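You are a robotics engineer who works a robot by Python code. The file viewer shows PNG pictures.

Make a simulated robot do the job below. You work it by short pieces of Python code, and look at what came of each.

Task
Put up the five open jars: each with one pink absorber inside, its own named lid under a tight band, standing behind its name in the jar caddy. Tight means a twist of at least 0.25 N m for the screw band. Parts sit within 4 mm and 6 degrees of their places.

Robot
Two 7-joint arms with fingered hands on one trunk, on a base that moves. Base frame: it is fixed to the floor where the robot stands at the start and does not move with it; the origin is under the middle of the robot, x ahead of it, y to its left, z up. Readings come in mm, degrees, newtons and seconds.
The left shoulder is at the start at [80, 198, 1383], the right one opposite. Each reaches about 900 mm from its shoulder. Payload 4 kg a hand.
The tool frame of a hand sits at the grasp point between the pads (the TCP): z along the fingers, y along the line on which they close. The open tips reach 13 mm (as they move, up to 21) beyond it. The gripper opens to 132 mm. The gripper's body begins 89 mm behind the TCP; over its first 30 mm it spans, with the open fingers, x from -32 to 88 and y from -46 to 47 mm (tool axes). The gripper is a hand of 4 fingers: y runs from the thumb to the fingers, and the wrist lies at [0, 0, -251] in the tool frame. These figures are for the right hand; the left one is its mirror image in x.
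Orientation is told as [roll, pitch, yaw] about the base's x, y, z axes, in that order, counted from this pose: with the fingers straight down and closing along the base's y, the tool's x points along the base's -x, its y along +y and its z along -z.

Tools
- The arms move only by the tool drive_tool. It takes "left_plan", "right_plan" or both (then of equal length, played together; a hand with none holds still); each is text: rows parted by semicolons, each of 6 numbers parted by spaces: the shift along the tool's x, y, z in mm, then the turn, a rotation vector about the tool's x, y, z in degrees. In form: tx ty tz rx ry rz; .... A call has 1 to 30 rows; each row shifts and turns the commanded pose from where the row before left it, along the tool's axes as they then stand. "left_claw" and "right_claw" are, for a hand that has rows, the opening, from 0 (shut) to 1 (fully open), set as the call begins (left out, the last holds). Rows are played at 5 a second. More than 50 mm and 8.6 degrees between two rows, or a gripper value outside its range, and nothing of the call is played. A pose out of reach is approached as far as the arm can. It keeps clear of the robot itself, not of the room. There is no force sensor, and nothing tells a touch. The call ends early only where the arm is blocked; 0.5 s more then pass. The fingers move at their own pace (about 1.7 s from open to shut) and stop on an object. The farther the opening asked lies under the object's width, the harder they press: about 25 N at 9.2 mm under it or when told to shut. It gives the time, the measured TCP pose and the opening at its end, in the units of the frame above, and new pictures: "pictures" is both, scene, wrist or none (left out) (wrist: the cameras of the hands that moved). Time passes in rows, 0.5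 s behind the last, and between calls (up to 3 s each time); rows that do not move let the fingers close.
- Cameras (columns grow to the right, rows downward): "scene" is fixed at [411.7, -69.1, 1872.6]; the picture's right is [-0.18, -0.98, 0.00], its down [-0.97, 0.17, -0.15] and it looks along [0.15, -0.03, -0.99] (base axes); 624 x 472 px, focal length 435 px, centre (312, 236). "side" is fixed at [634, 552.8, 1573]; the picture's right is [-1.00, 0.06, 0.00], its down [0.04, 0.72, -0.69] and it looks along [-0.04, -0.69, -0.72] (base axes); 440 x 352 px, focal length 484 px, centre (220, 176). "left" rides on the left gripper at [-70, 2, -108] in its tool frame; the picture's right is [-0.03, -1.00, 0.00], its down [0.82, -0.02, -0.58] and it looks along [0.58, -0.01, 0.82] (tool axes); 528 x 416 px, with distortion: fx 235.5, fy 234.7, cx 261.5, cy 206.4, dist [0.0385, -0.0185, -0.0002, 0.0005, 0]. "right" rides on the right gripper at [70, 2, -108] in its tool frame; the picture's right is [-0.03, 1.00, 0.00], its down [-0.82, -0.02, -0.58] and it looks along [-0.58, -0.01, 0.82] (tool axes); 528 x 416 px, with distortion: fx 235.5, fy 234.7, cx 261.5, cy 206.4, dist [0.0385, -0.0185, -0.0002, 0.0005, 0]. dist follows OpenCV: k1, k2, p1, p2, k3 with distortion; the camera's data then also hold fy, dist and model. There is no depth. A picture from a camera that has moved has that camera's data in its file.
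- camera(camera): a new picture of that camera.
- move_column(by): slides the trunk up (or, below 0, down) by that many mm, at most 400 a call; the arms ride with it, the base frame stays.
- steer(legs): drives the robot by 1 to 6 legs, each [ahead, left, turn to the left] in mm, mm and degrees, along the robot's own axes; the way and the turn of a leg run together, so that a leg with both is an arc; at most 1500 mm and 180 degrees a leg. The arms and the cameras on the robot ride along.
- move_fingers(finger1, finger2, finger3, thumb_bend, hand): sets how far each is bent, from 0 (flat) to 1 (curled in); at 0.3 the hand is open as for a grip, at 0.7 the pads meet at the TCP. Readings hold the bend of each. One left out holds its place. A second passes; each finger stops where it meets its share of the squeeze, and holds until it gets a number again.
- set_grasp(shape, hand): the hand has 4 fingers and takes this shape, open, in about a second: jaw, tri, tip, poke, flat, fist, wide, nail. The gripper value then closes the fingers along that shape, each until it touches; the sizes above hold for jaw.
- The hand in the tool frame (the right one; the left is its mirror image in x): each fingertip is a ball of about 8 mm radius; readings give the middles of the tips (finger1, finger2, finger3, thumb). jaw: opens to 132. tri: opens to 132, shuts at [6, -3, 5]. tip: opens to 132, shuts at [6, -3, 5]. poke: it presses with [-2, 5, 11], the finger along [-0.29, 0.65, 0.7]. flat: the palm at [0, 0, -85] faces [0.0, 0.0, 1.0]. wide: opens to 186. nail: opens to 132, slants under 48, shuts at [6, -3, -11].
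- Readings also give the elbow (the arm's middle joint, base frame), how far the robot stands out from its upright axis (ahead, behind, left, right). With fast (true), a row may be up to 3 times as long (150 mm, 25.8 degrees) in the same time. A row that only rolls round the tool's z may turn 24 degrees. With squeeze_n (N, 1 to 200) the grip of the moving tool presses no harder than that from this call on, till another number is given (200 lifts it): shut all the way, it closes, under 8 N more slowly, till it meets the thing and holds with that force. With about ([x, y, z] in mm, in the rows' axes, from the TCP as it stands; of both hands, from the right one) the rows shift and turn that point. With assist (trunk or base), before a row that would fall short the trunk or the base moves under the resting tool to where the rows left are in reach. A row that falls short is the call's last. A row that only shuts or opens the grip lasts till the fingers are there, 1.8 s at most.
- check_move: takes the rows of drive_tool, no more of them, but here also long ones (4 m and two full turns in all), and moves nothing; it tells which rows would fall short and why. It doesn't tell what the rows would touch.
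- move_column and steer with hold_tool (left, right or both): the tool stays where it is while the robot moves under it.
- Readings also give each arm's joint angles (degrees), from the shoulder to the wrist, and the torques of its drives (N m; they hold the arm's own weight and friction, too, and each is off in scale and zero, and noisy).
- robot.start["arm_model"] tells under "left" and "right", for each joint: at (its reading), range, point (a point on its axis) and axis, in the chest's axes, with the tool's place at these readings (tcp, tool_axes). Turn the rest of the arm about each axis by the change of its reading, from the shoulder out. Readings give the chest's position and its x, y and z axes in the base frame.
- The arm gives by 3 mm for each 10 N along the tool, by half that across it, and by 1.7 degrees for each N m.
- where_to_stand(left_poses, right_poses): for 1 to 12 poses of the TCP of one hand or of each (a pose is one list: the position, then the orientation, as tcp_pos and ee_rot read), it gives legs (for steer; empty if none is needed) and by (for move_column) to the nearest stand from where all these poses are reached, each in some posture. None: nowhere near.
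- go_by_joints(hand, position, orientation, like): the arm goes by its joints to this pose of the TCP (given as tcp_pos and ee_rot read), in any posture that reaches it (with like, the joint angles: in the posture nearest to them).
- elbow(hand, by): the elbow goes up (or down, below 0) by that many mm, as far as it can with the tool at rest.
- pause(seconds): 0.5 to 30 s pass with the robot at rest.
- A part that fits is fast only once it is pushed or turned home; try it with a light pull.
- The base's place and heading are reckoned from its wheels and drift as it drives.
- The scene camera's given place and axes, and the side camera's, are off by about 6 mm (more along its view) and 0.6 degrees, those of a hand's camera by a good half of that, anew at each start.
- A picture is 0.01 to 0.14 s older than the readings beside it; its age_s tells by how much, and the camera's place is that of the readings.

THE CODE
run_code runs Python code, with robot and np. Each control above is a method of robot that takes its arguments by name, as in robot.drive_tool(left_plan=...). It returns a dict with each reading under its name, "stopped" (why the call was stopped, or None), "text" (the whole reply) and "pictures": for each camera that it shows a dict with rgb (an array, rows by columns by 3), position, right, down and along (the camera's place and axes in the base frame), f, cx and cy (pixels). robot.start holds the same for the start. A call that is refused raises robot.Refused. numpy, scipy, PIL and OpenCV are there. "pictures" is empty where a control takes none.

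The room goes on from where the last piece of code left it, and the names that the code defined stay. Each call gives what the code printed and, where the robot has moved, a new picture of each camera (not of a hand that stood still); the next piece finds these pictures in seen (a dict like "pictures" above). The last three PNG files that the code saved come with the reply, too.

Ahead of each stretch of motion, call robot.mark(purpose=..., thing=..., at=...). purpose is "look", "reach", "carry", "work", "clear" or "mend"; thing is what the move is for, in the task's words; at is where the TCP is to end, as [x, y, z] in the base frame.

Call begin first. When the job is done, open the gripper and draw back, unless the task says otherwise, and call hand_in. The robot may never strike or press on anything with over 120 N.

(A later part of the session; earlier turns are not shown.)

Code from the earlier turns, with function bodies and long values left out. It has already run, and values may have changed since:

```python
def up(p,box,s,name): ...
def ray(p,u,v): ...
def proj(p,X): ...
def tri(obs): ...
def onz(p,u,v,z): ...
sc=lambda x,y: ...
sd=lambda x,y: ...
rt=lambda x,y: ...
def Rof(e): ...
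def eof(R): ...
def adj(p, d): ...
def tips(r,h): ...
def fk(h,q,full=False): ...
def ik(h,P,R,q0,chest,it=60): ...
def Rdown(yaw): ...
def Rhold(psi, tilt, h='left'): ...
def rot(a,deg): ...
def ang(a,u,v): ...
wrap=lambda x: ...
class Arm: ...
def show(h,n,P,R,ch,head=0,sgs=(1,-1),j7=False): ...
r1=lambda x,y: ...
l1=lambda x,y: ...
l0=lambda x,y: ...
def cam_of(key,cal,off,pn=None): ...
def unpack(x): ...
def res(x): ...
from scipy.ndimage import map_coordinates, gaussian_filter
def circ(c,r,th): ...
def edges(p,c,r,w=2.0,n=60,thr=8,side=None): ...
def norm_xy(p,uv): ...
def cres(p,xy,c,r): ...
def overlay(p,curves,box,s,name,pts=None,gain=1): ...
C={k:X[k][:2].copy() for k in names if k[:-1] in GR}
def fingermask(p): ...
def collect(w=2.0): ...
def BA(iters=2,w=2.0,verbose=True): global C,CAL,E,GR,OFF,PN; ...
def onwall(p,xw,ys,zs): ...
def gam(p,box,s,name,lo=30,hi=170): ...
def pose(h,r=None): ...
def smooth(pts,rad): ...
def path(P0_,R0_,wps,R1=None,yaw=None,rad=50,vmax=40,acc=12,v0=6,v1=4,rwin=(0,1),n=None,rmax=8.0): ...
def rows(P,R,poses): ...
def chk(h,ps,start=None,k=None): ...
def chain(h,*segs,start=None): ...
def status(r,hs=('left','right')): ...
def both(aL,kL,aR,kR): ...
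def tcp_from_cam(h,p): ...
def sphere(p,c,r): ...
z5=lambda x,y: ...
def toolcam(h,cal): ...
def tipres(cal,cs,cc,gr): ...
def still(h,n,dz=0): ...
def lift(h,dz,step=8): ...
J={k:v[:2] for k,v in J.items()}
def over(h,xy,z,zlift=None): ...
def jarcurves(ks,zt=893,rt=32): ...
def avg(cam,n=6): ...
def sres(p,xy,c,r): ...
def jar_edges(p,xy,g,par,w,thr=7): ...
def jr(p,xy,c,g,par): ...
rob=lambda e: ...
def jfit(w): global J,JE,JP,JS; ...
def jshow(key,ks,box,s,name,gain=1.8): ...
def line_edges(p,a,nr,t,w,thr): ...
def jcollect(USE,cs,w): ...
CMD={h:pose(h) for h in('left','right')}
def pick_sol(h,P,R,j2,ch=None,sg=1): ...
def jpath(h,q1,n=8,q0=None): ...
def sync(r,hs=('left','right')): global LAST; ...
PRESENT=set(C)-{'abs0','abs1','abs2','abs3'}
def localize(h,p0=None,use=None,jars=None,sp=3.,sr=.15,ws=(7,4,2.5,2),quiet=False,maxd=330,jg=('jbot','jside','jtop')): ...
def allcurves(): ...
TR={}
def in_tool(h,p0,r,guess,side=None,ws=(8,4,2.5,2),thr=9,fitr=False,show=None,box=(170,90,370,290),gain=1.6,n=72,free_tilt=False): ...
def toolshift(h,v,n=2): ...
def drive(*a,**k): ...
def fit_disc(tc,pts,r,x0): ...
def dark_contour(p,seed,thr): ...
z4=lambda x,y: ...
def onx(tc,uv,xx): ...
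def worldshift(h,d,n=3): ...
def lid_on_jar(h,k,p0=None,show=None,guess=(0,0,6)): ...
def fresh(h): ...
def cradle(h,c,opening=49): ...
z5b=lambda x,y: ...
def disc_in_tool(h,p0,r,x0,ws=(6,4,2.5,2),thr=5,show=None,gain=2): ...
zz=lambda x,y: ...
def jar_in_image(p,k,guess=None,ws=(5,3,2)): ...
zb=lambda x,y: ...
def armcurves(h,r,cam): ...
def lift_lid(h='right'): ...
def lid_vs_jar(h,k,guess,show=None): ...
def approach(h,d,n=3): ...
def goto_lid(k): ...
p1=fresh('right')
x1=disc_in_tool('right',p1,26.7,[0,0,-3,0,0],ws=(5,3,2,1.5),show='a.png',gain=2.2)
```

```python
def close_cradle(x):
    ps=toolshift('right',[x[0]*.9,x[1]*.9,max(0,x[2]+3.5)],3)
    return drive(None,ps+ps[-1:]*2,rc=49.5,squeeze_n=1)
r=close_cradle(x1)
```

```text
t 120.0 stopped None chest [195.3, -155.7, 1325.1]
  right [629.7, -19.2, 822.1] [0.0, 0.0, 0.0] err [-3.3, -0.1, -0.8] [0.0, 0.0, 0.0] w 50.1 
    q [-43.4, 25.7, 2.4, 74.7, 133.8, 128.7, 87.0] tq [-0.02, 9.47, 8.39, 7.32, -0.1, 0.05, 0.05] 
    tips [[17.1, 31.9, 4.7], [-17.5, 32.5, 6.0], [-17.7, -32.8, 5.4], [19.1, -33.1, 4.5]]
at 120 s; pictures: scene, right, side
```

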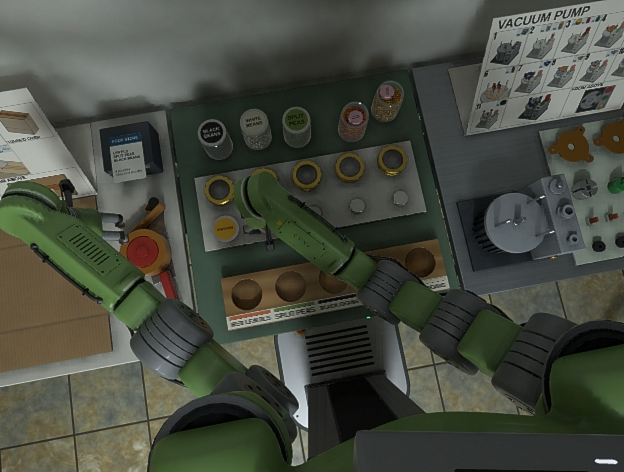

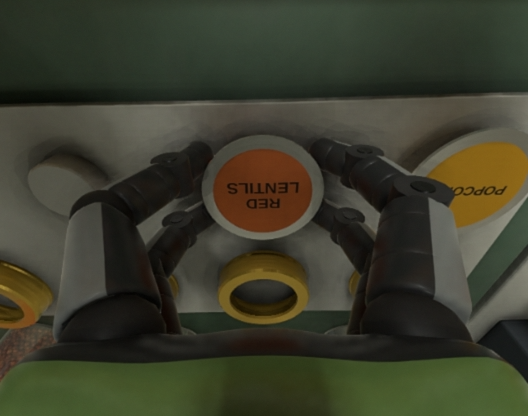

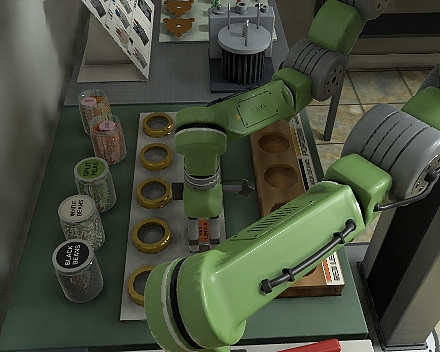

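```python
def carry_lid(k,lidk,name):
    global x1
    p1=fresh('right'); x1=disc_in_tool('right',p1,26.7,[0,0,-3.4,0,0],ws=(4,3,2,1.5))
    t=robot.check_move(right_plan="0 0 0 0 0 0"); tp=np.array(t['right fingertips at the last pose, as now bent (base frame)']); gap=(tp[:2,1].mean()-tp[2:,1].mean()); print('tip gap',gap)
    if np.linalg.norm(x1[:2])>1.3 or gap>67.5: print('not lifted'); return
    robot.mark(purpose="carry",thing=name,at=[*J[k].tolist(),907]); PRESENT.discard(lidk)
    x1=lift_lid()
    if np.linalg.norm(x1[:2])<2 and -5<x1[2]<1.5 and np.abs(x1[3:]).max()<6:
        PR=CMD['right'][0]; tR=np.r_[J[k]-(Rdown(0)@x1[:3])[:2]+[1,-1],911]; u=(PR[:2]-J[k]); u/=np.linalg.norm(u)
        pr=path(*CMD['right'],[PR+[0,0,35],np.r_[J[k]+u*190,932],np.r_[tR[:2],932],tR],vmax=28,acc=3.5,rad=[25,50,18],v0=4,v1=2,R1=Rdown(0))
        if 'every row' in chk('right',pr): return drive(None,pr)
r=carry_lid('R','lid1','RED LENTILS lid')
```

```text
right disc [-1.4  0.3 -3.8  0.   0.1] res 0.01 72
tip gap 65.5
not lifted
at 120 s; pictures: scene, side
```

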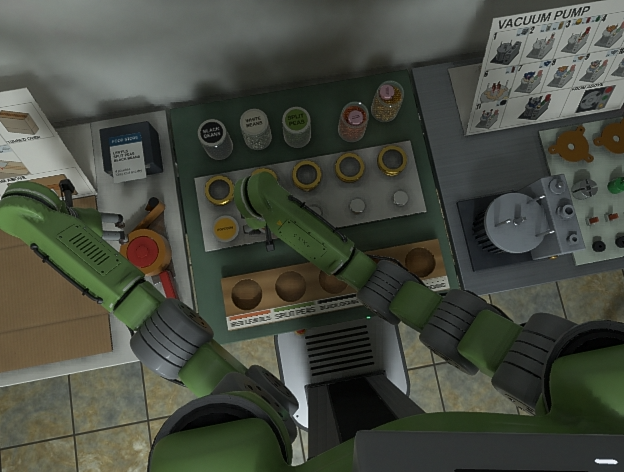

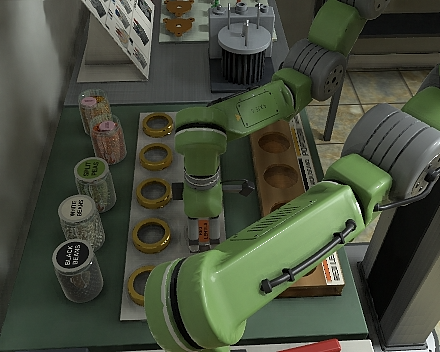

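```python
def lift_lid(h='right',pre=(0,0,0)):
    P,R=CMD[h]; P=P+R@np.array(pre,float); zs=((0,) if np.linalg.norm(pre)>.7 else ())+(2,5,10,17,25)
    r=drive(None,[(P+[0,0,z],R) for z in zs],pictures='wrist',quiet=True); print(r['right_grip_width'],r['right_fingertips'])
    return disc_in_tool(h,r['pictures'][h],26.7,[0,0,-2.5,0,0],ws=(4,3,2,1.5),show='a.png',gain=2.2)
def carry_lid(k,lidk,name):
    global x1
    p1=fresh('right'); x1=disc_in_tool('right',p1,26.7,[0,0,-3.4,0,0],ws=(4,3,2,1.5))
    t=robot.check_move(right_plan="0 0 0 0 0 0"); tp=np.array(t['right fingertips at the last pose, as now bent (base frame)']); gap=(tp[:2,1].mean()-tp[2:,1].mean()); print('tip gap',gap)
    if abs(x1[0])>2 or abs(x1[1])>1.5 or gap>67.5: print('not lifted'); return
    robot.mark(purpose="carry",thing=name,at=[*J[k].tolist(),907]); PRESENT.discard(lidk)
    x1=lift_lid(pre=[x1[0]*.8,x1[1]*.8,0])
    if np.linalg.norm(x1[:2])<2.2 and -5<x1[2]<1.5 and np.abs(x1[3:]).max()<6:
        PR=CMD['right'][0]; tR=np.r_[J[k]-(Rdown(0)@x1[:3])[:2]+[1,-1],911]; u=(PR[:2]-J[k]); u/=np.linalg.norm(u)
        pr=path(*CMD['right'],[PR+[0,0,35],np.r_[J[k]+u*190,932],np.r_[tR[:2],932],tR],vmax=28,acc=3.5,rad=[25,50,18],v0=4,v1=2,R1=Rdown(0))
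        if 'every row' in chk('right',pr): return drive(None,pr)
r=carry_lid('R','lid1','RED LENTILS lid')
```

```text
right disc [-1.3  0.3 -3.9 -0.   0.1] res 0.02 72
tip gap 65.5
50.4 [[17.1, 31.9, 4.7], [-18.8, 32.6, 5.1], [-17.7, -32.8, 5.4], [19.1, -33.1, 4.5]]
right disc [-1.   0.7 -3.7 -1.9  0.3] res 0.01 72
right 20 1 every row is in reach
t 126.6 stopped None chest [197.6, -156.8, 1326.0]
  right [836.0, -268.2, 909.7] [0.0, 0.1, 0.0] err [0.8, 0.3, -1.3] [0.0, 0.1, -0.0] w 50.3 
    q [-9.0, 42.8, 5.9, 56.5, 131.0, 133.0, 49.8] tq [-0.22, 12.76, 10.46, 8.29, -0.05, 0.09, 0.03] 
    tips [[17.1, 31.9, 4.7], [-18.8, 32.6, 5.1], [-17.7, -32.8, 5.4], [19.1, -33.1, 4.5]]
at 127 s; pictures: scene, right, side, a.png
```

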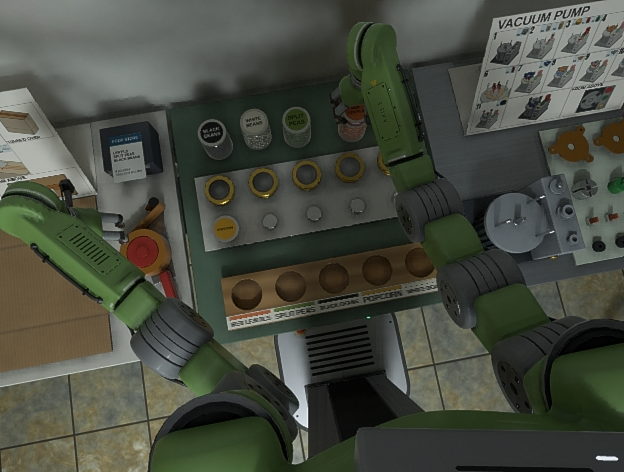

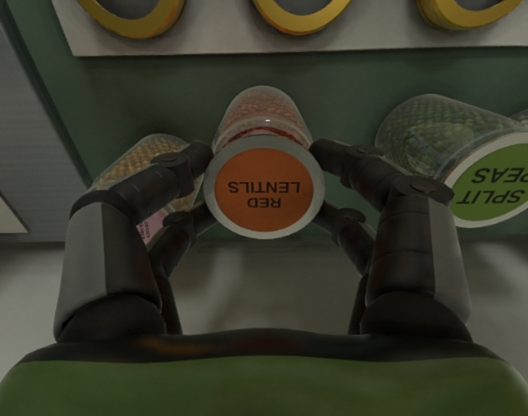

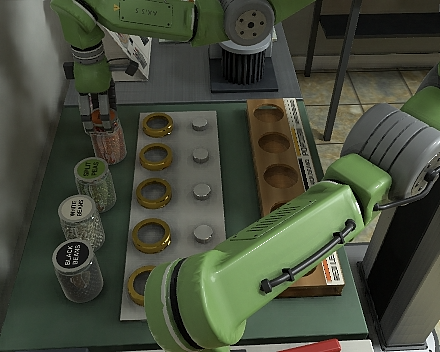

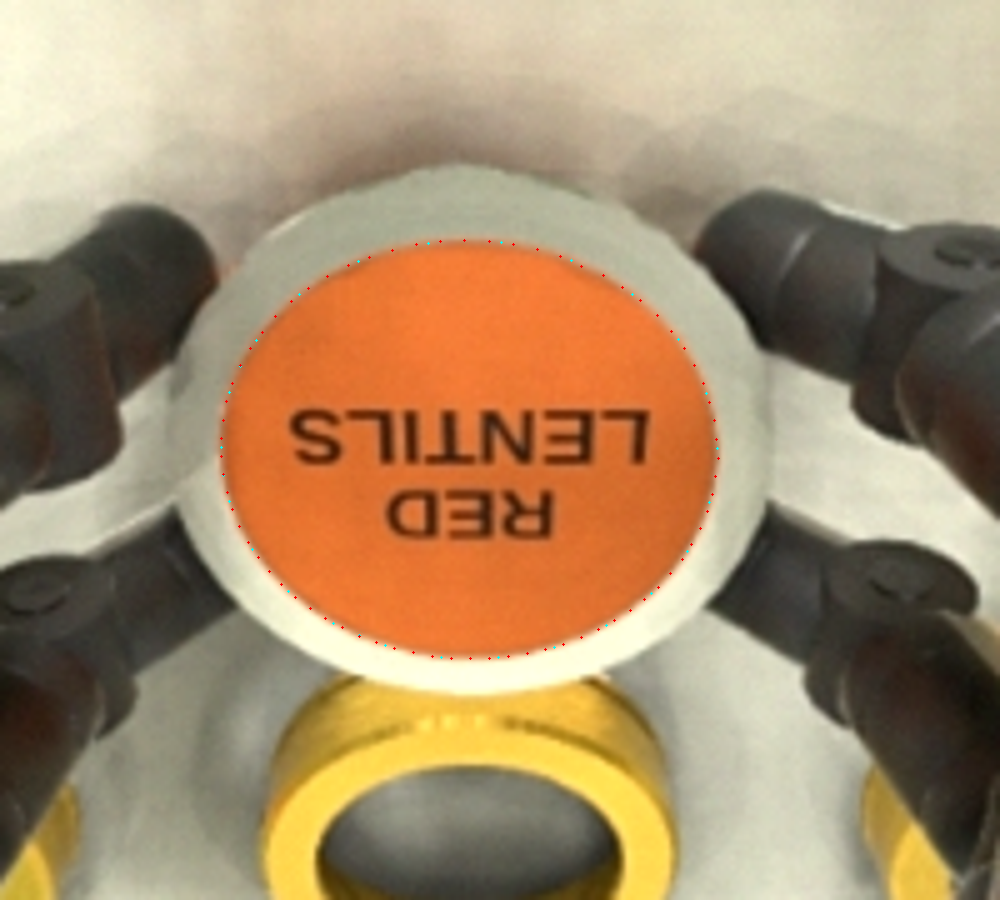

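```python
x1,dl,dt=lid_vs_jar('right','R',x1)
```

```text
jar R [ 835.  -266.9] was [ 835.2 -266.8] [('jside', 5, np.float64(0.05))]
right disc [-1.   0.7 -3.6 -1.9 -0. ] res 0.02 72
 tcp [ 835.7 -267.5  910.1] tcp-jar [ 0.7 -0.6] lid-jar [1.7 0.1] lid z 913.7 true-cmd [ 0.5  1.  -0.9]
at 127 s; pictures: none, as the robot has not moved
```

```python
def line_edges(p,a,nr,t,w,thr):
    img=p['rgb'].astype(float); H,W=img.shape[:2]; s=np.arange(-w-2,w+2.01,.25); out=[]
    for i in range(len(a)):
        if not(w+3<a[i,0]<W-w-4 and w+3<a[i,1]<H-w-4): continue
        pr=0
        for k in(-1.5,-.5,.5,1.5):
            q=a[i]+k*t[i]+s[:,None]*nr[i]
            pr=pr+np.stack([map_coordinates(img[...,j],[q[:,1],q[:,0]],order=1) for j in range(3)],1)/4
        g=(pr[:-6]-pr[6:])@np.array([.8,.35,.6]); ss=s[3:-3]; g2=np.where(abs(ss)<=w,g,-1)
        c=[j for j in range(1,len(g)-1) if g2[j]>thr and g[j]>=g[j-1] and g[j]>=g[j+1] and g[j]>.6*g2.max()]
        if not c: continue
        j=c[-1]; o=pr[min(j+11,len(pr)-1)]; ins=pr[max(j-5,0)]
        if 'dist' in p and (o[1]-o[0]<0.06*o[1] or o[1]<o[2]*1.1 or ins[0]<o[0]+2): continue
        m=(np.abs(ss-ss[j])<=1.0); wt=np.clip(g-0.6*g[j],0,None)*m
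        out.append(a[i]+nr[i]*(wt@ss/wt.sum()))
    return np.array(out).reshape(-1,2)
x1,dl,dt=lid_vs_jar('right','R',x1)
T,p,e=localize('right',fresh('right')); overlay(p,allcurves(),(60,0,528,250),3,'a.png',e,2.2)
```

```text
jar R [ 835.2 -266.9] was [ 835.2 -266.8] [('jbot', 21, np.float64(0.07)), ('jside', 24, np.float64(0.08))]
right disc [-1.   0.8 -3.6 -1.8 -0. ] res 0.03 72
 tcp [ 835.8 -267.5  910.4] tcp-jar [ 0.7 -0.6] lid-jar [1.7 0.1] lid z 914.0 true-cmd [ 0.7  1.  -0.6]
right true tcp [ 835.8 -267.5  910.3] rot [-0.06  0.14 -0.07] true-read [-0.93  0.03 -0.5  -0.06  0.01  0.03] true-cmd [ 0.7  1.  -0.7] sd [0.22 0.23 0.45]
    [('band3', '', 8, 2), ('band4', '', 8, 3), ('R', 'jbot', 22, 22), ('R', 'jside', 24, 24), ('G', 'jbot', 18, 18), ('G', 'jside', 12, 12), ('Y', 'jbot', 11, 11), ('Y', 'jside', 18, 18), ('W', 'jbot', 6, 4), ('W', 'jside', 3, 2)]
at 127 s; pictures: a.png
```

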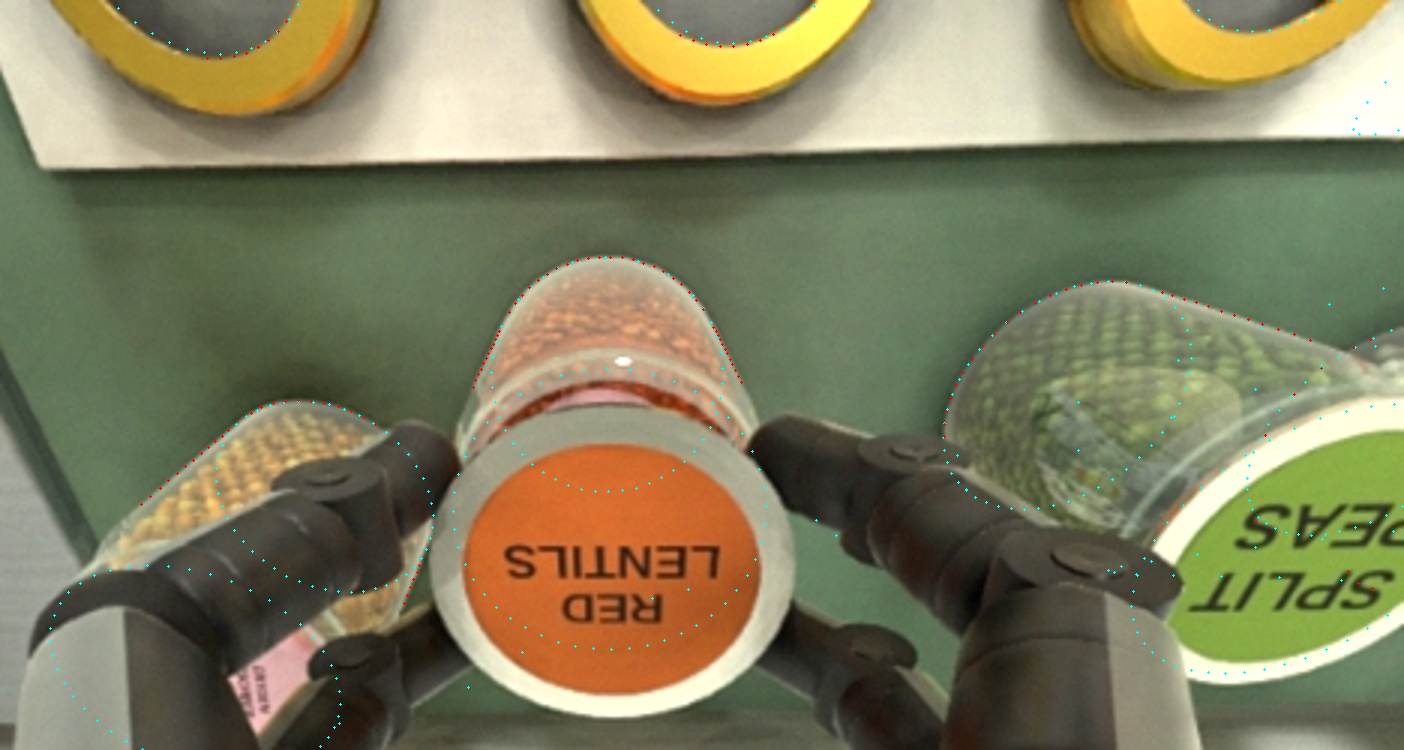

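```python
import inspect
robot.mark(purpose="carry",thing="RED LENTILS lid",at=[*J['R'].tolist(),907.3])
r=approach('right', np.r_[(np.array([0,-0.7])-dl)*.8, 907.3-TR['right'][2]])
```

```text
at 127 s; pictures: scene, side
```

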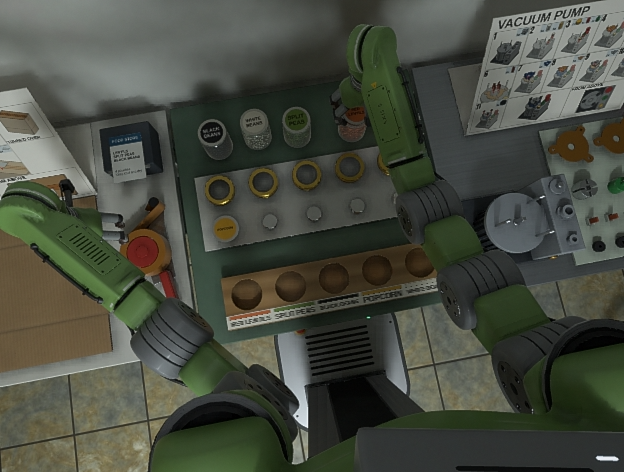

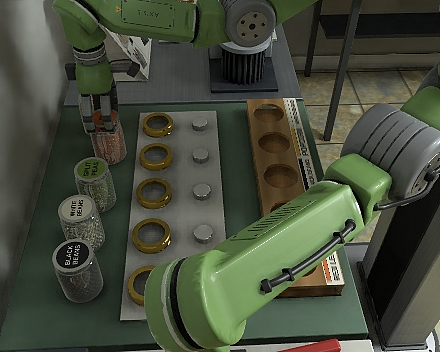

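```python
x1,dl,dt=lid_vs_jar('right','R',x1,show='a.png')
```

```text
jar R [ 835.2 -266.9] was [ 835.2 -266.8] [('jbot', 20, np.float64(0.07)), ('jside', 24, np.float64(0.08))]
right disc [-1.   0.7 -3.6 -2.  -0. ] res 0.03 72
 tcp [ 833.3 -267.7  907.6] tcp-jar [-1.9 -0.8] lid-jar [-0.9 -0.1] lid z 911.2 true-cmd [-0.5  1.5 -0.3]
at 127 s; pictures: a.png
```

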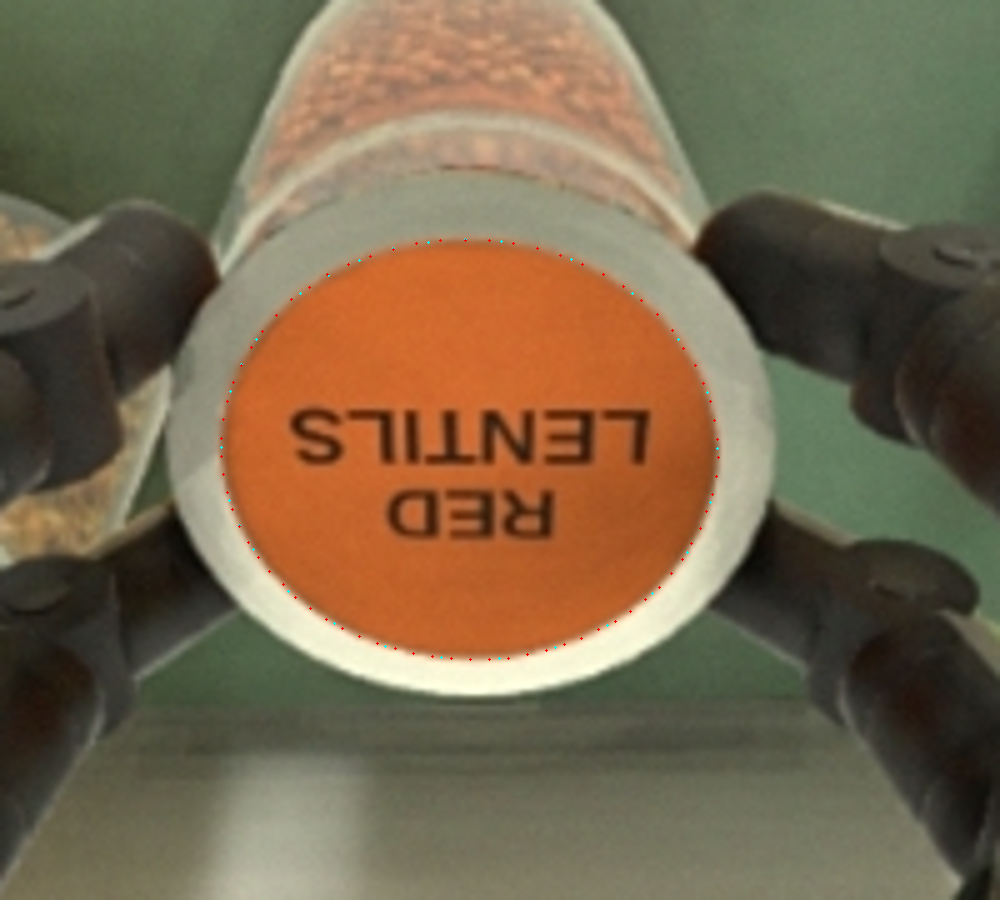

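```python
robot.mark(purpose="clear",thing="RED LENTILS lid",at=CMD['right'][0].tolist())
r=drive(None,[CMD['right']]*3,rc=60,squeeze_n=7)
```

```text
t 128.4 stopped None chest [197.6, -156.8, 1326.0]
  right [833.4, -268.6, 906.5] [0.0, 0.1, 0.0] err [-0.4, 0.6, -1.4] [0.0, 0.1, -0.0] w 59.8 
    q [-9.0, 42.0, 6.0, 57.2, 131.0, 133.0, 49.8] tq [0.06, 12.87, 10.24, 8.05, -0.04, -0.01, 0.03] 
    tips [[18.1, 38.3, 5.0], [-18.2, 38.3, 4.9], [-18.6, -37.6, 4.7], [18.8, -37.3, 4.3]]
at 128 s; pictures: scene, right, side
```

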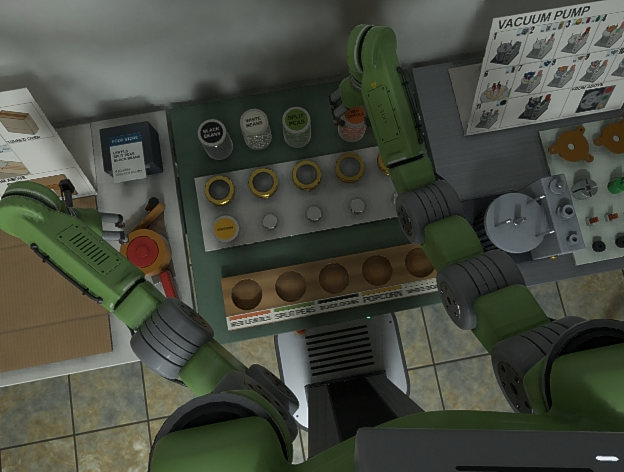

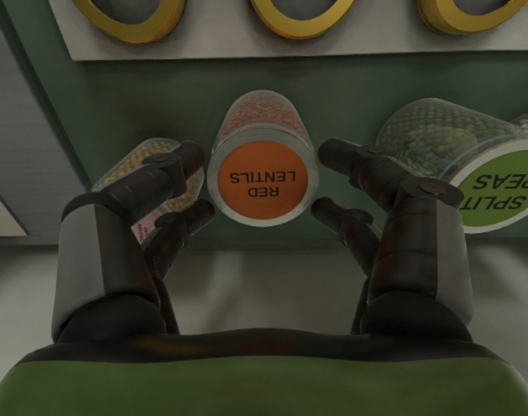

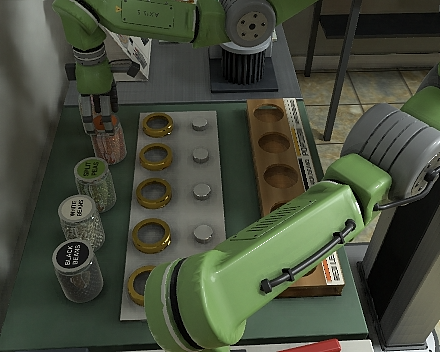

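```python
x1,dl,dt=lid_vs_jar('right','R',[0,0.5,10,0,0],show='a.png')
```

```text
jar R [ 835.2 -266.9] was [ 835.2 -266.8] [('jbot', 22, np.float64(0.07)), ('jside', 24, np.float64(0.06))]
right disc [-2.1  0.3  9.6 -0.1  0.1] res 0.02 72
 tcp [ 833.3 -267.5  907.5] tcp-jar [-1.9 -0.7] lid-jar [ 0.2 -0.4] lid z 897.9 true-cmd [-0.5  1.7 -0.4]
at 128 s; pictures: a.png
```

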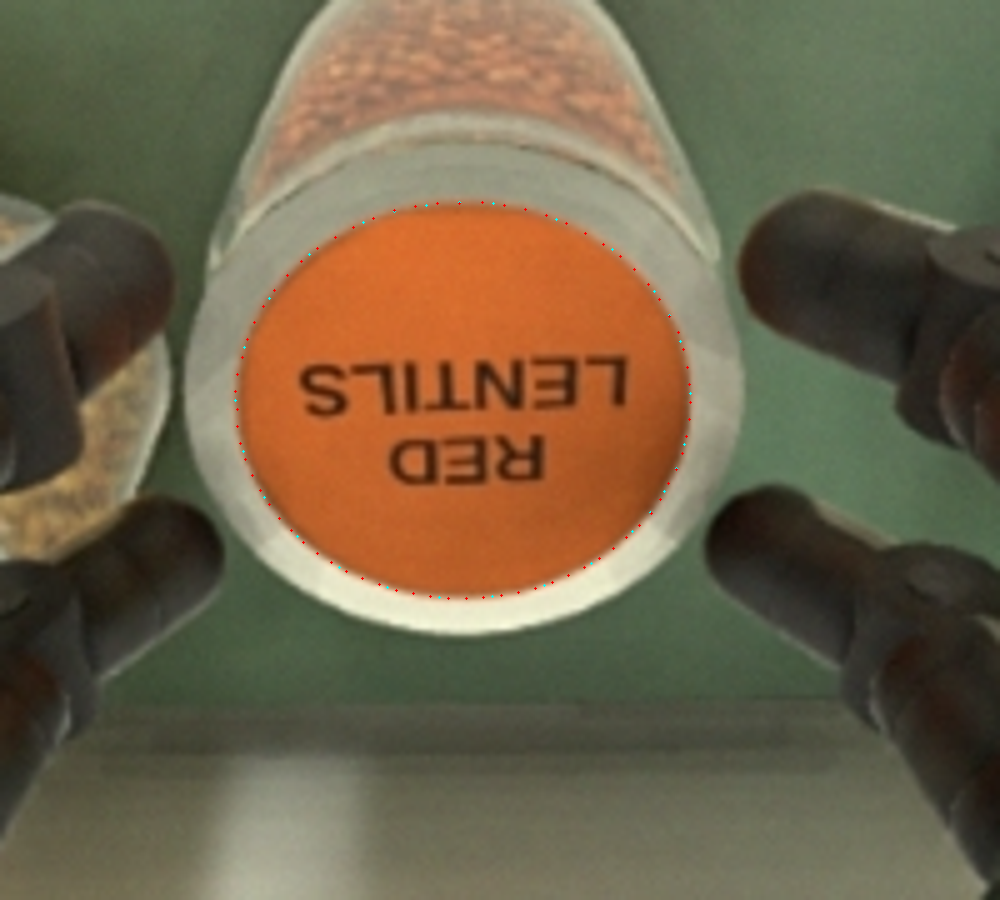

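```python
r=goto_lid('lid0')
```

```text
right 19 1 every row is in reach
t 132.5 stopped None chest [195.6, -155.4, 1324.6]
  right [627.2, 91.0, 822.8] [-0.1, 0.1, -0.1] err [-1.8, 1.1, -0.5] [-0.1, 0.1, -0.1] w 66.8 
    q [-51.7, 47.9, -6.1, 48.2, 144.8, 109.4, 106.3] tq [0.31, 12.28, 9.57, 7.87, -0.05, 0.05, 0.03] 
    tips [[17.9, 41.1, 4.7], [-18.4, 41.1, 4.1], [-17.9, -42.5, 4.7], [19.1, -42.1, 5.1]]
at 133 s; pictures: scene, right, side
```

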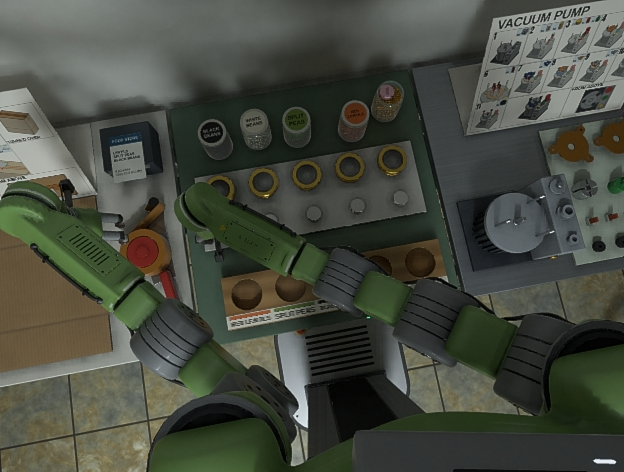

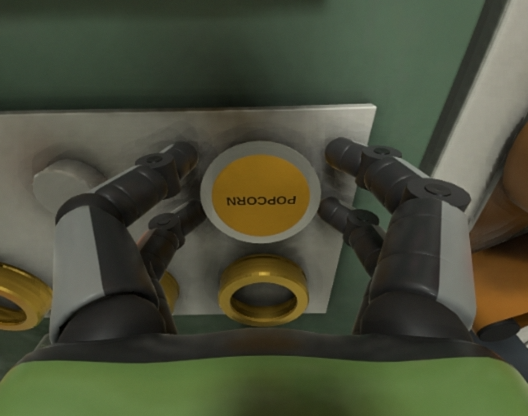

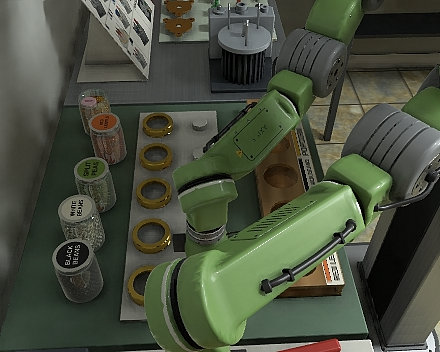

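```python
x1=disc_in_tool('right',fresh('right'),26.7,[0,0,-3,0,0],ws=(5,3,2,1.5),show='a.png')
```

```text
right disc [  3.4   1.6 -11.4  21.3 -14.4] res 0.32 44
at 133 s; pictures: a.png
```

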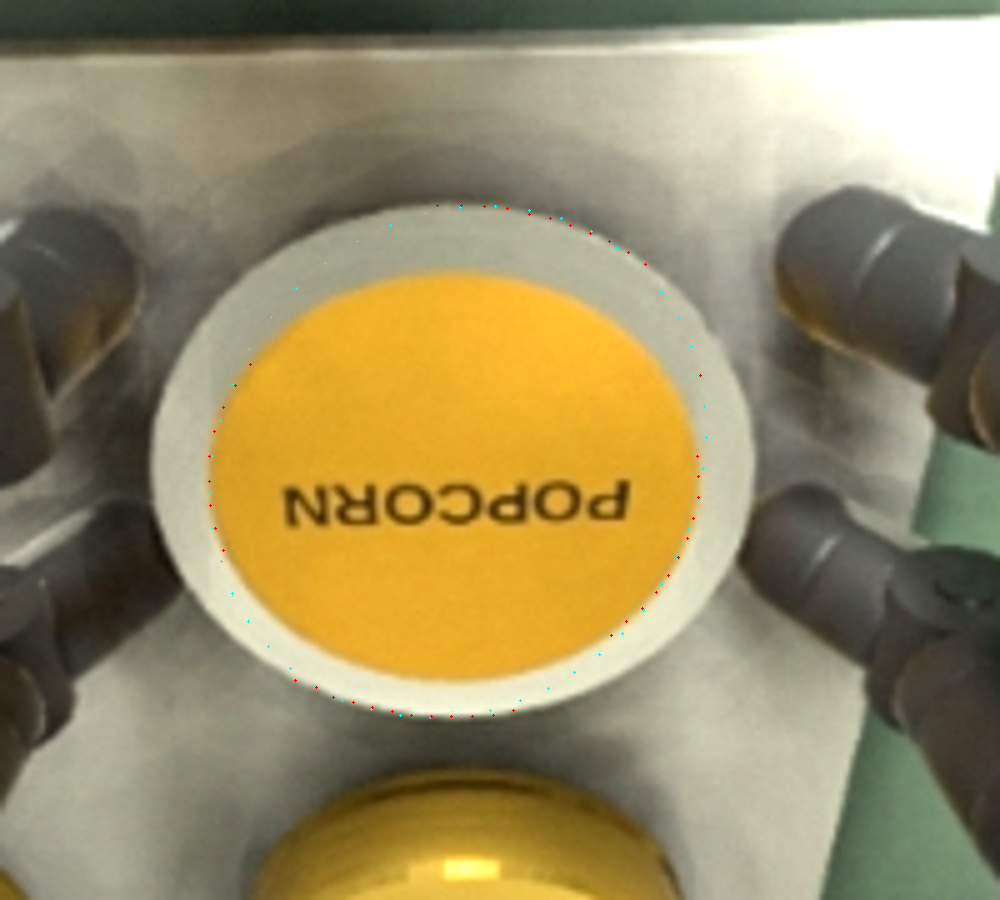

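```python
x1=disc_in_tool('right',fresh('right'),26.7,[-4.5,-1,-3.5,0,0],ws=(4,3,2,1.5),show='a.png')
T,p,e=localize('right',fresh('right'))
```

```text
right disc [-4.2 -0.9 -4.1 -0.1  0. ] res 0.02 72
right true tcp [625.   91.6 822.2] rot [-0.16  0.02 -0.15] true-read [-3.16 -0.98 -0.9  -0.17 -0.09 -0.04] true-cmd [-4.   1.7 -1.1] sd [0.15 0.07 0.23]
    [('lid0', '', 60, 60), ('band2', '', 13, 13), ('band0', '', 27, 27), ('band1', '', 12, 4)]
at 133 s; pictures: a.png
```

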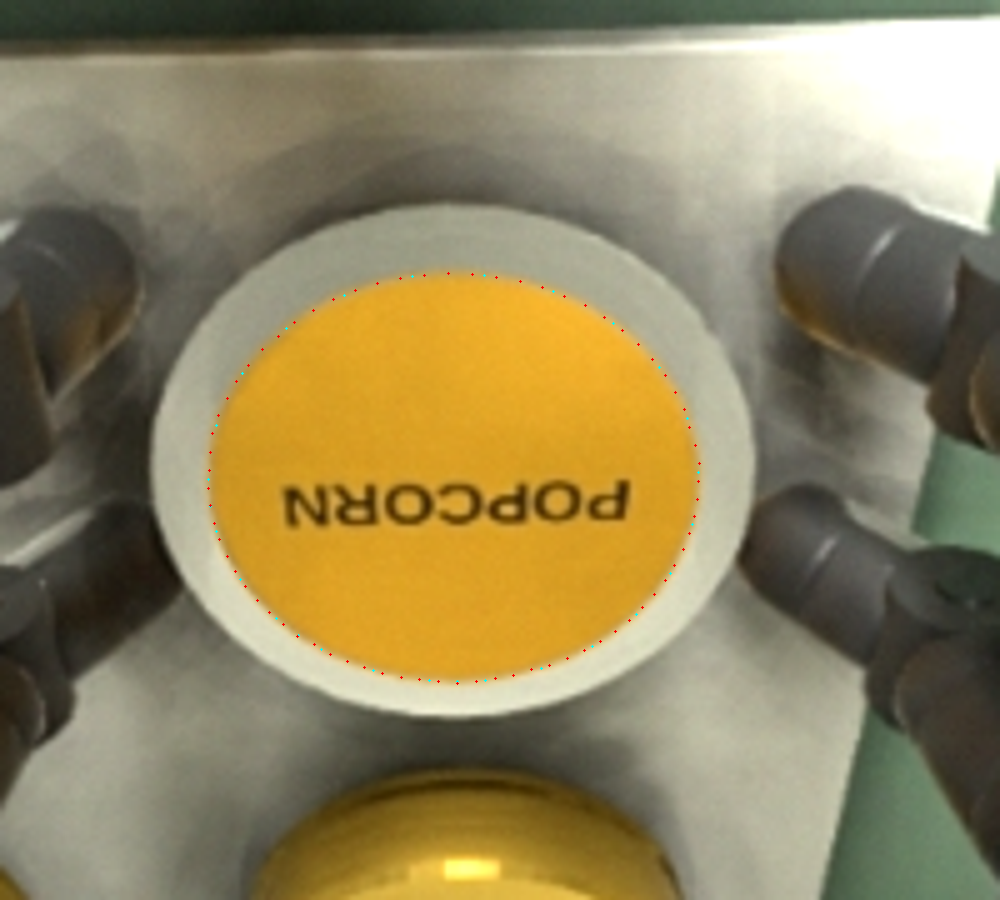

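```python
r=close_cradle(x1*np.array([1.05,1.05,1,1,1]))
```

```text
t 133.9 stopped None chest [195.7, -155.5, 1324.6]
  right [631.8, 89.2, 822.5] [0.0, 0.1, 0.0] err [-1.2, 0.2, -0.8] [0.0, 0.1, -0.0] w 51.0 
    q [-51.3, 48.5, -6.3, 47.4, 145.1, 108.8, 106.2] tq [-0.02, 12.69, 9.62, 7.74, -0.03, 0.01, 0.05] 
    tips [[17.7, 32.7, 5.1], [-18.0, 33.3, 5.2], [-17.8, -33.5, 5.1], [19.1, -33.1, 4.5]]
at 134 s; pictures: scene, right, side
```

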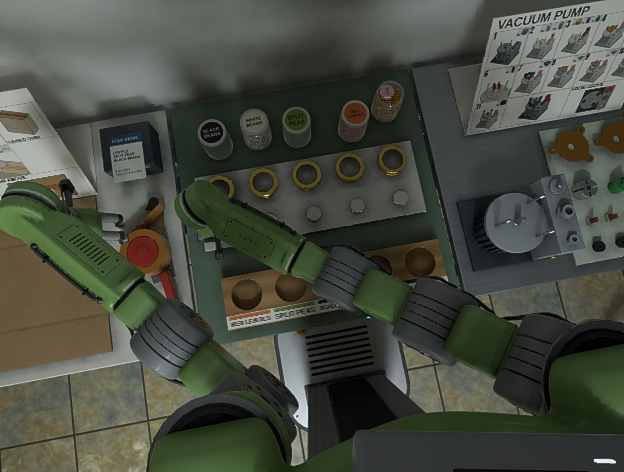

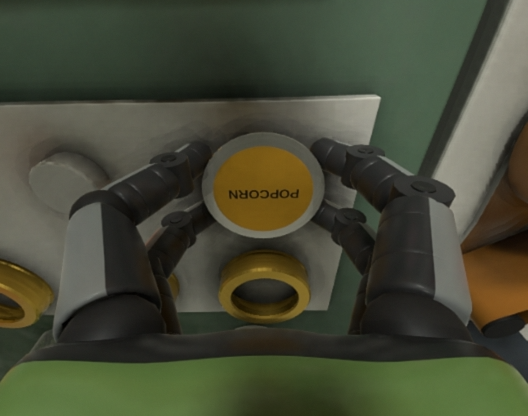

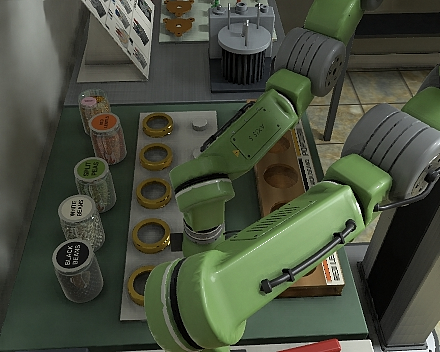

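```python
x1=disc_in_tool('right',fresh('right'),26.7,[0,0,-3.6,0,0],ws=(4,3,2,1.5),show='a.png')
t=robot.check_move(right_plan="0 0 0 0 0 0"); tp=np.array(t['right fingertips at the last pose, as now bent (base frame)']); print(tp[:2,1].mean()-tp[2:,1].mean())
```

```text
right disc [-0.1  0.6 -3.8  0.3 -0.1] res 0.03 72
66.0
at 134 s; pictures: scene, side, a.png
```

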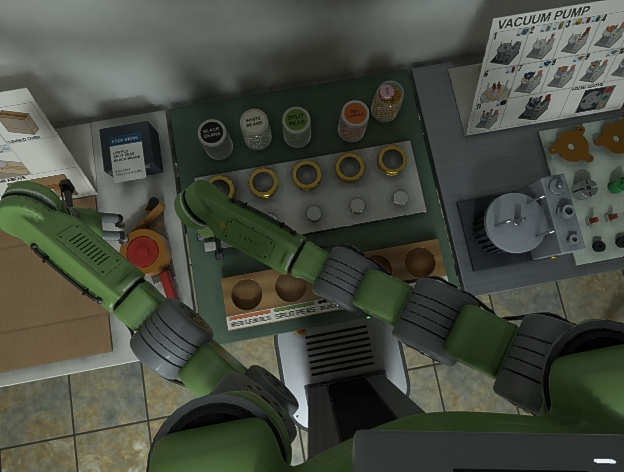

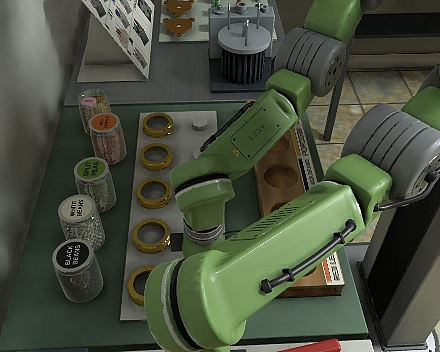

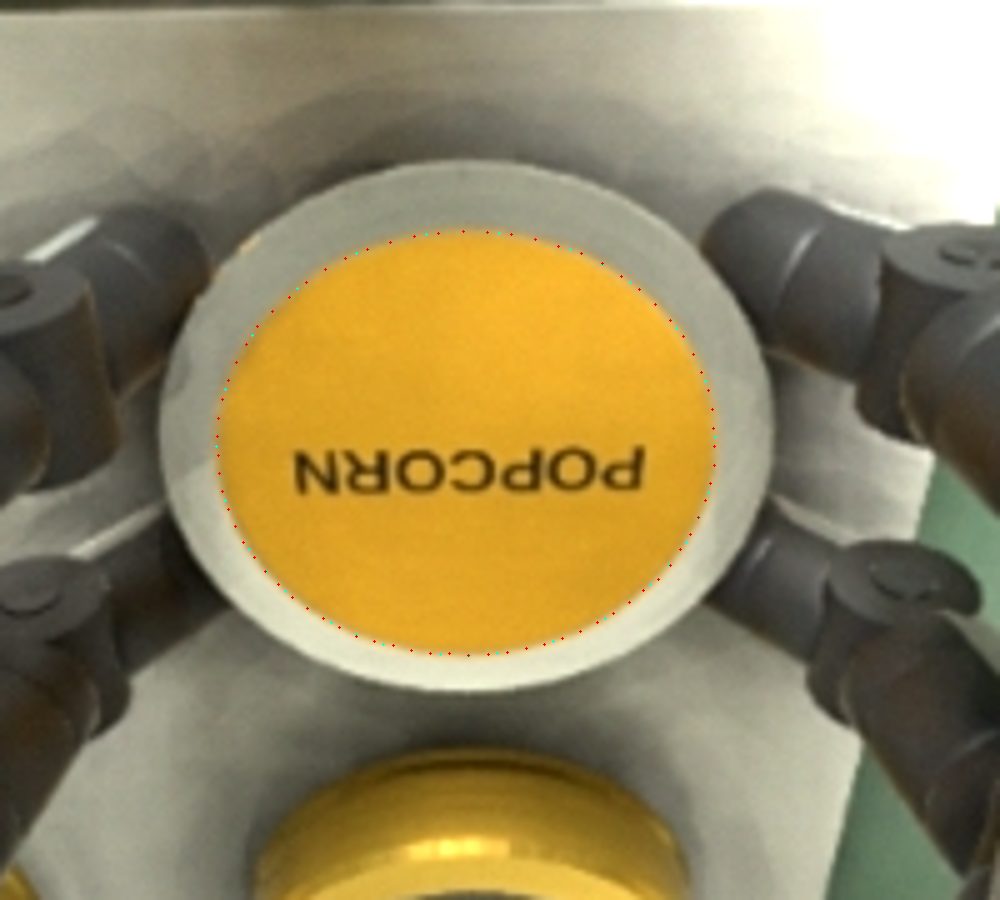

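```python
r=carry_lid('Y','lid0','POPCORN lid')
```

```text
right disc [-0.1  0.6 -3.8  0.2 -0.2] res 0.04 72
tip gap 66.0
50.0 [[18.3, 32.2, 5.4], [-18.0, 33.3, 5.2], [-17.8, -33.5, 5.1], [19.1, -33.1, 4.5]]
right disc [-0.2  0.7 -3.8 -0.5  0.9] res 0.04 72
right 27 1 every row is in reach
t 141.4 stopped None chest [196.9, -158.1, 1326.1]
  right [873.3, -361.9, 910.0] [0.0, 0.1, 0.0] err [-1.2, 1.9, -1.0] [0.0, 0.1, -0.0] w 49.9 
    q [0.6, 52.6, 2.0, 43.9, 138.1, 121.8, 47.3] tq [-0.25, 13.89, 10.92, 8.35, -0.12, 0.07, 0.03] 
    tips [[18.3, 32.2, 5.4], [-18.0, 33.3, 5.2], [-17.8, -33.5, 5.1], [19.1, -33.1, 4.5]]
at 141 s; pictures: scene, right, side, a.png
```

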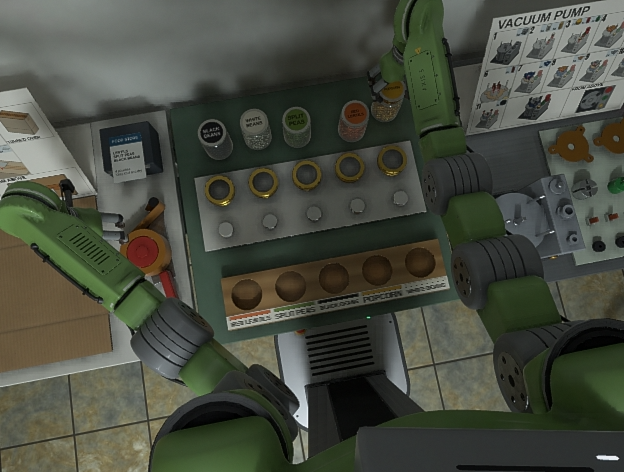

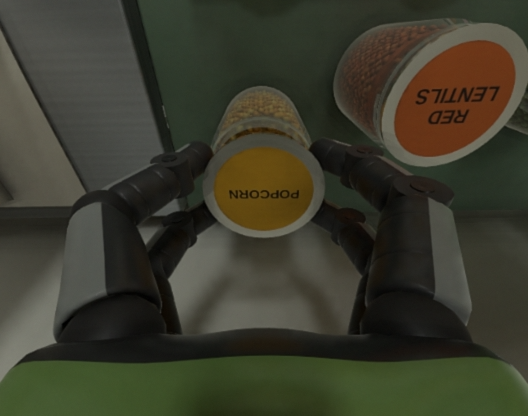

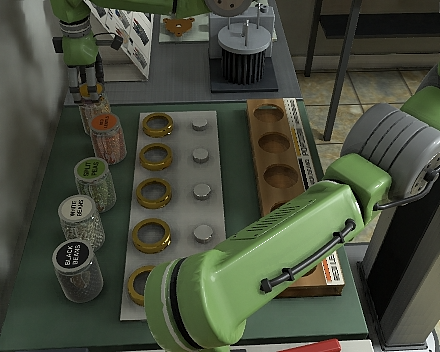

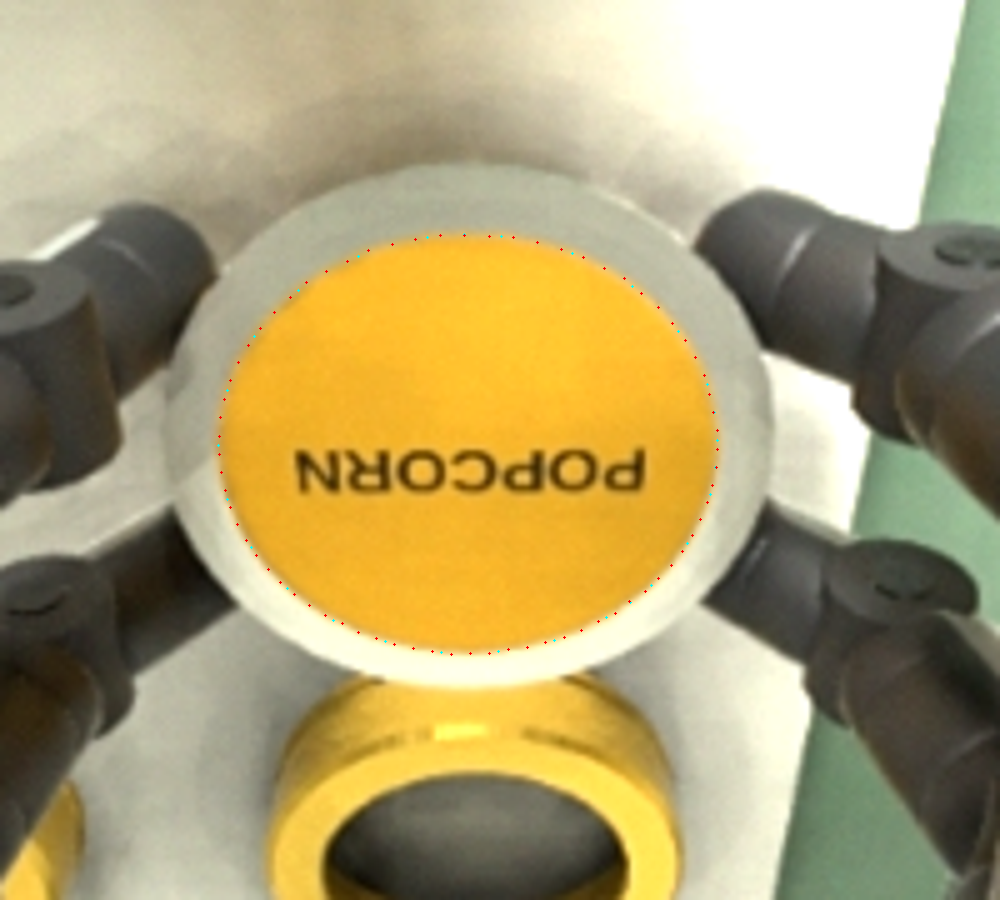

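```python
x1,dl,dt=lid_vs_jar('right','Y',x1,show='a.png')
```

```text
jar Y [ 873.7 -362.2] was [ 873.7 -362.1] [('jbot', 22, np.float64(0.07)), ('jside', 24, np.float64(0.06))]
right disc [-0.3  0.7 -3.8 -0.7  1. ] res 0.03 72
 tcp [ 873.9 -362.   911.1] tcp-jar [0.2 0.1] lid-jar [0.5 0.8] lid z 914.9 true-cmd [-0.6  1.8  0.1]
at 141 s; pictures: a.png
```

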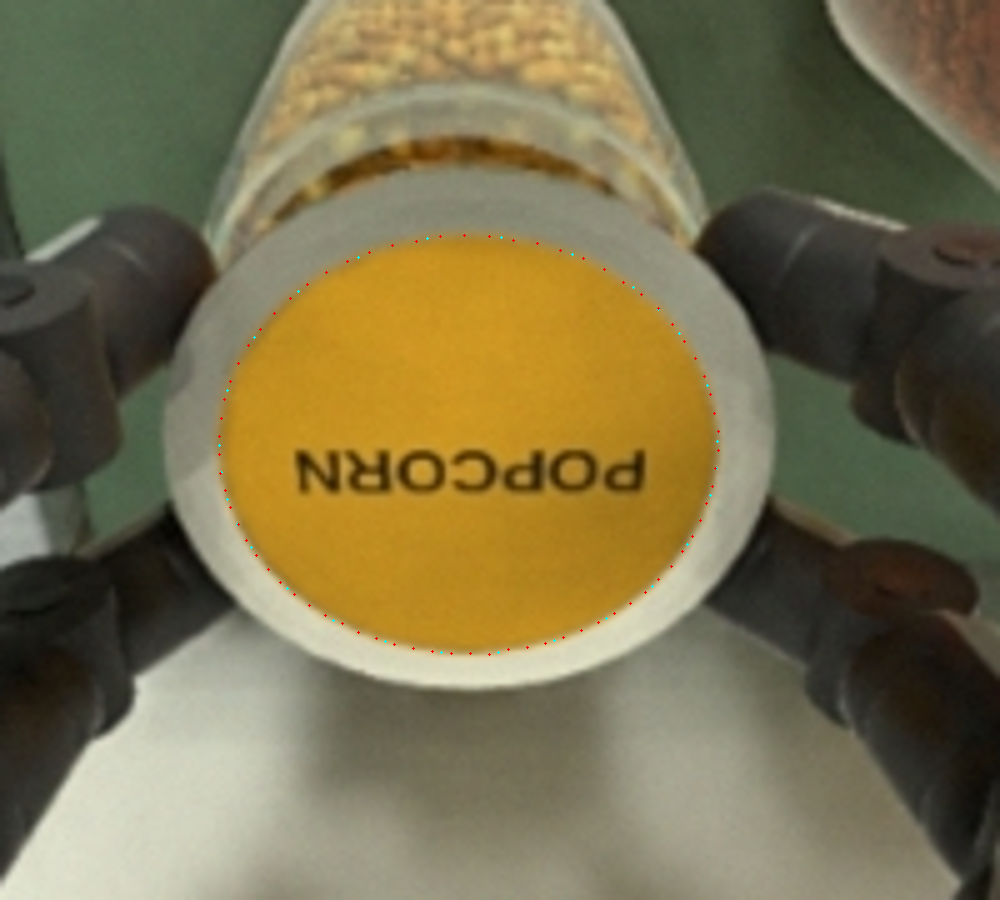

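```python
r=approach('right', np.r_[0.2,-1.0, 907.4-TR['right'][2]])
```

```text
at 142 s; pictures: scene, right, side
```

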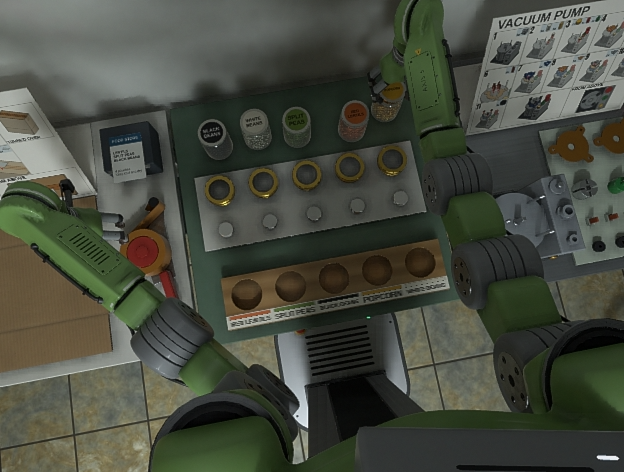

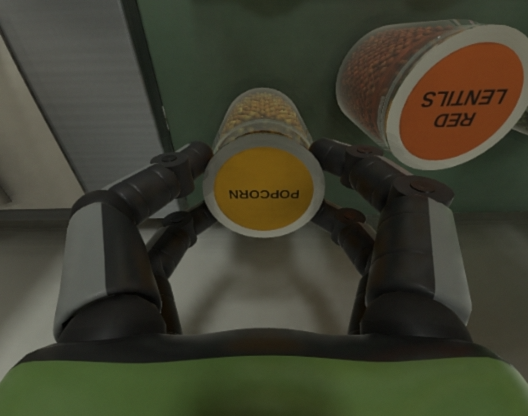

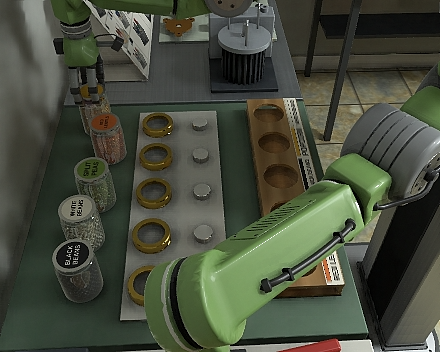

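```python
x1,dl,dt=lid_vs_jar('right','Y',x1)
```

```text
jar Y [ 873.7 -362.2] was [ 873.7 -362.1] [('jbot', 22, np.float64(0.06)), ('jside', 24, np.float64(0.06))]
right disc [-0.3  0.7 -3.8 -0.8  1. ] res 0.02 72
 tcp [ 873.3 -363.2  907.4] tcp-jar [-0.4 -1. ] lid-jar [-0.1 -0.3] lid z 911.2 true-cmd [-1.4  1.6  0.1]
at 142 s; pictures: none, as the robot has not moved
```

```python
robot.mark(purpose="clear",thing="POPCORN lid",at=CMD['right'][0].tolist())
r=drive(None,[CMD['right']]*3,rc=60,squeeze_n=7)
```

```text
t 143.1 stopped None chest [196.8, -158.1, 1326.1]
  right [874.1, -362.8, 907.9] [0.0, 0.1, 0.0] err [-0.6, 2.0, 0.6] [0.0, 0.1, -0.0] w 59.7 
    q [0.7, 52.6, 1.7, 43.7, 138.5, 121.0, 47.6] tq [-0.03, 13.87, 10.42, 7.91, -0.04, 0.01, 0.06] 
    tips [[18.0, 38.0, 4.8], [-18.1, 37.4, 5.1], [-17.9, -38.6, 4.9], [19.3, -37.7, 5.3]]
at 143 s; pictures: scene, right, side
```

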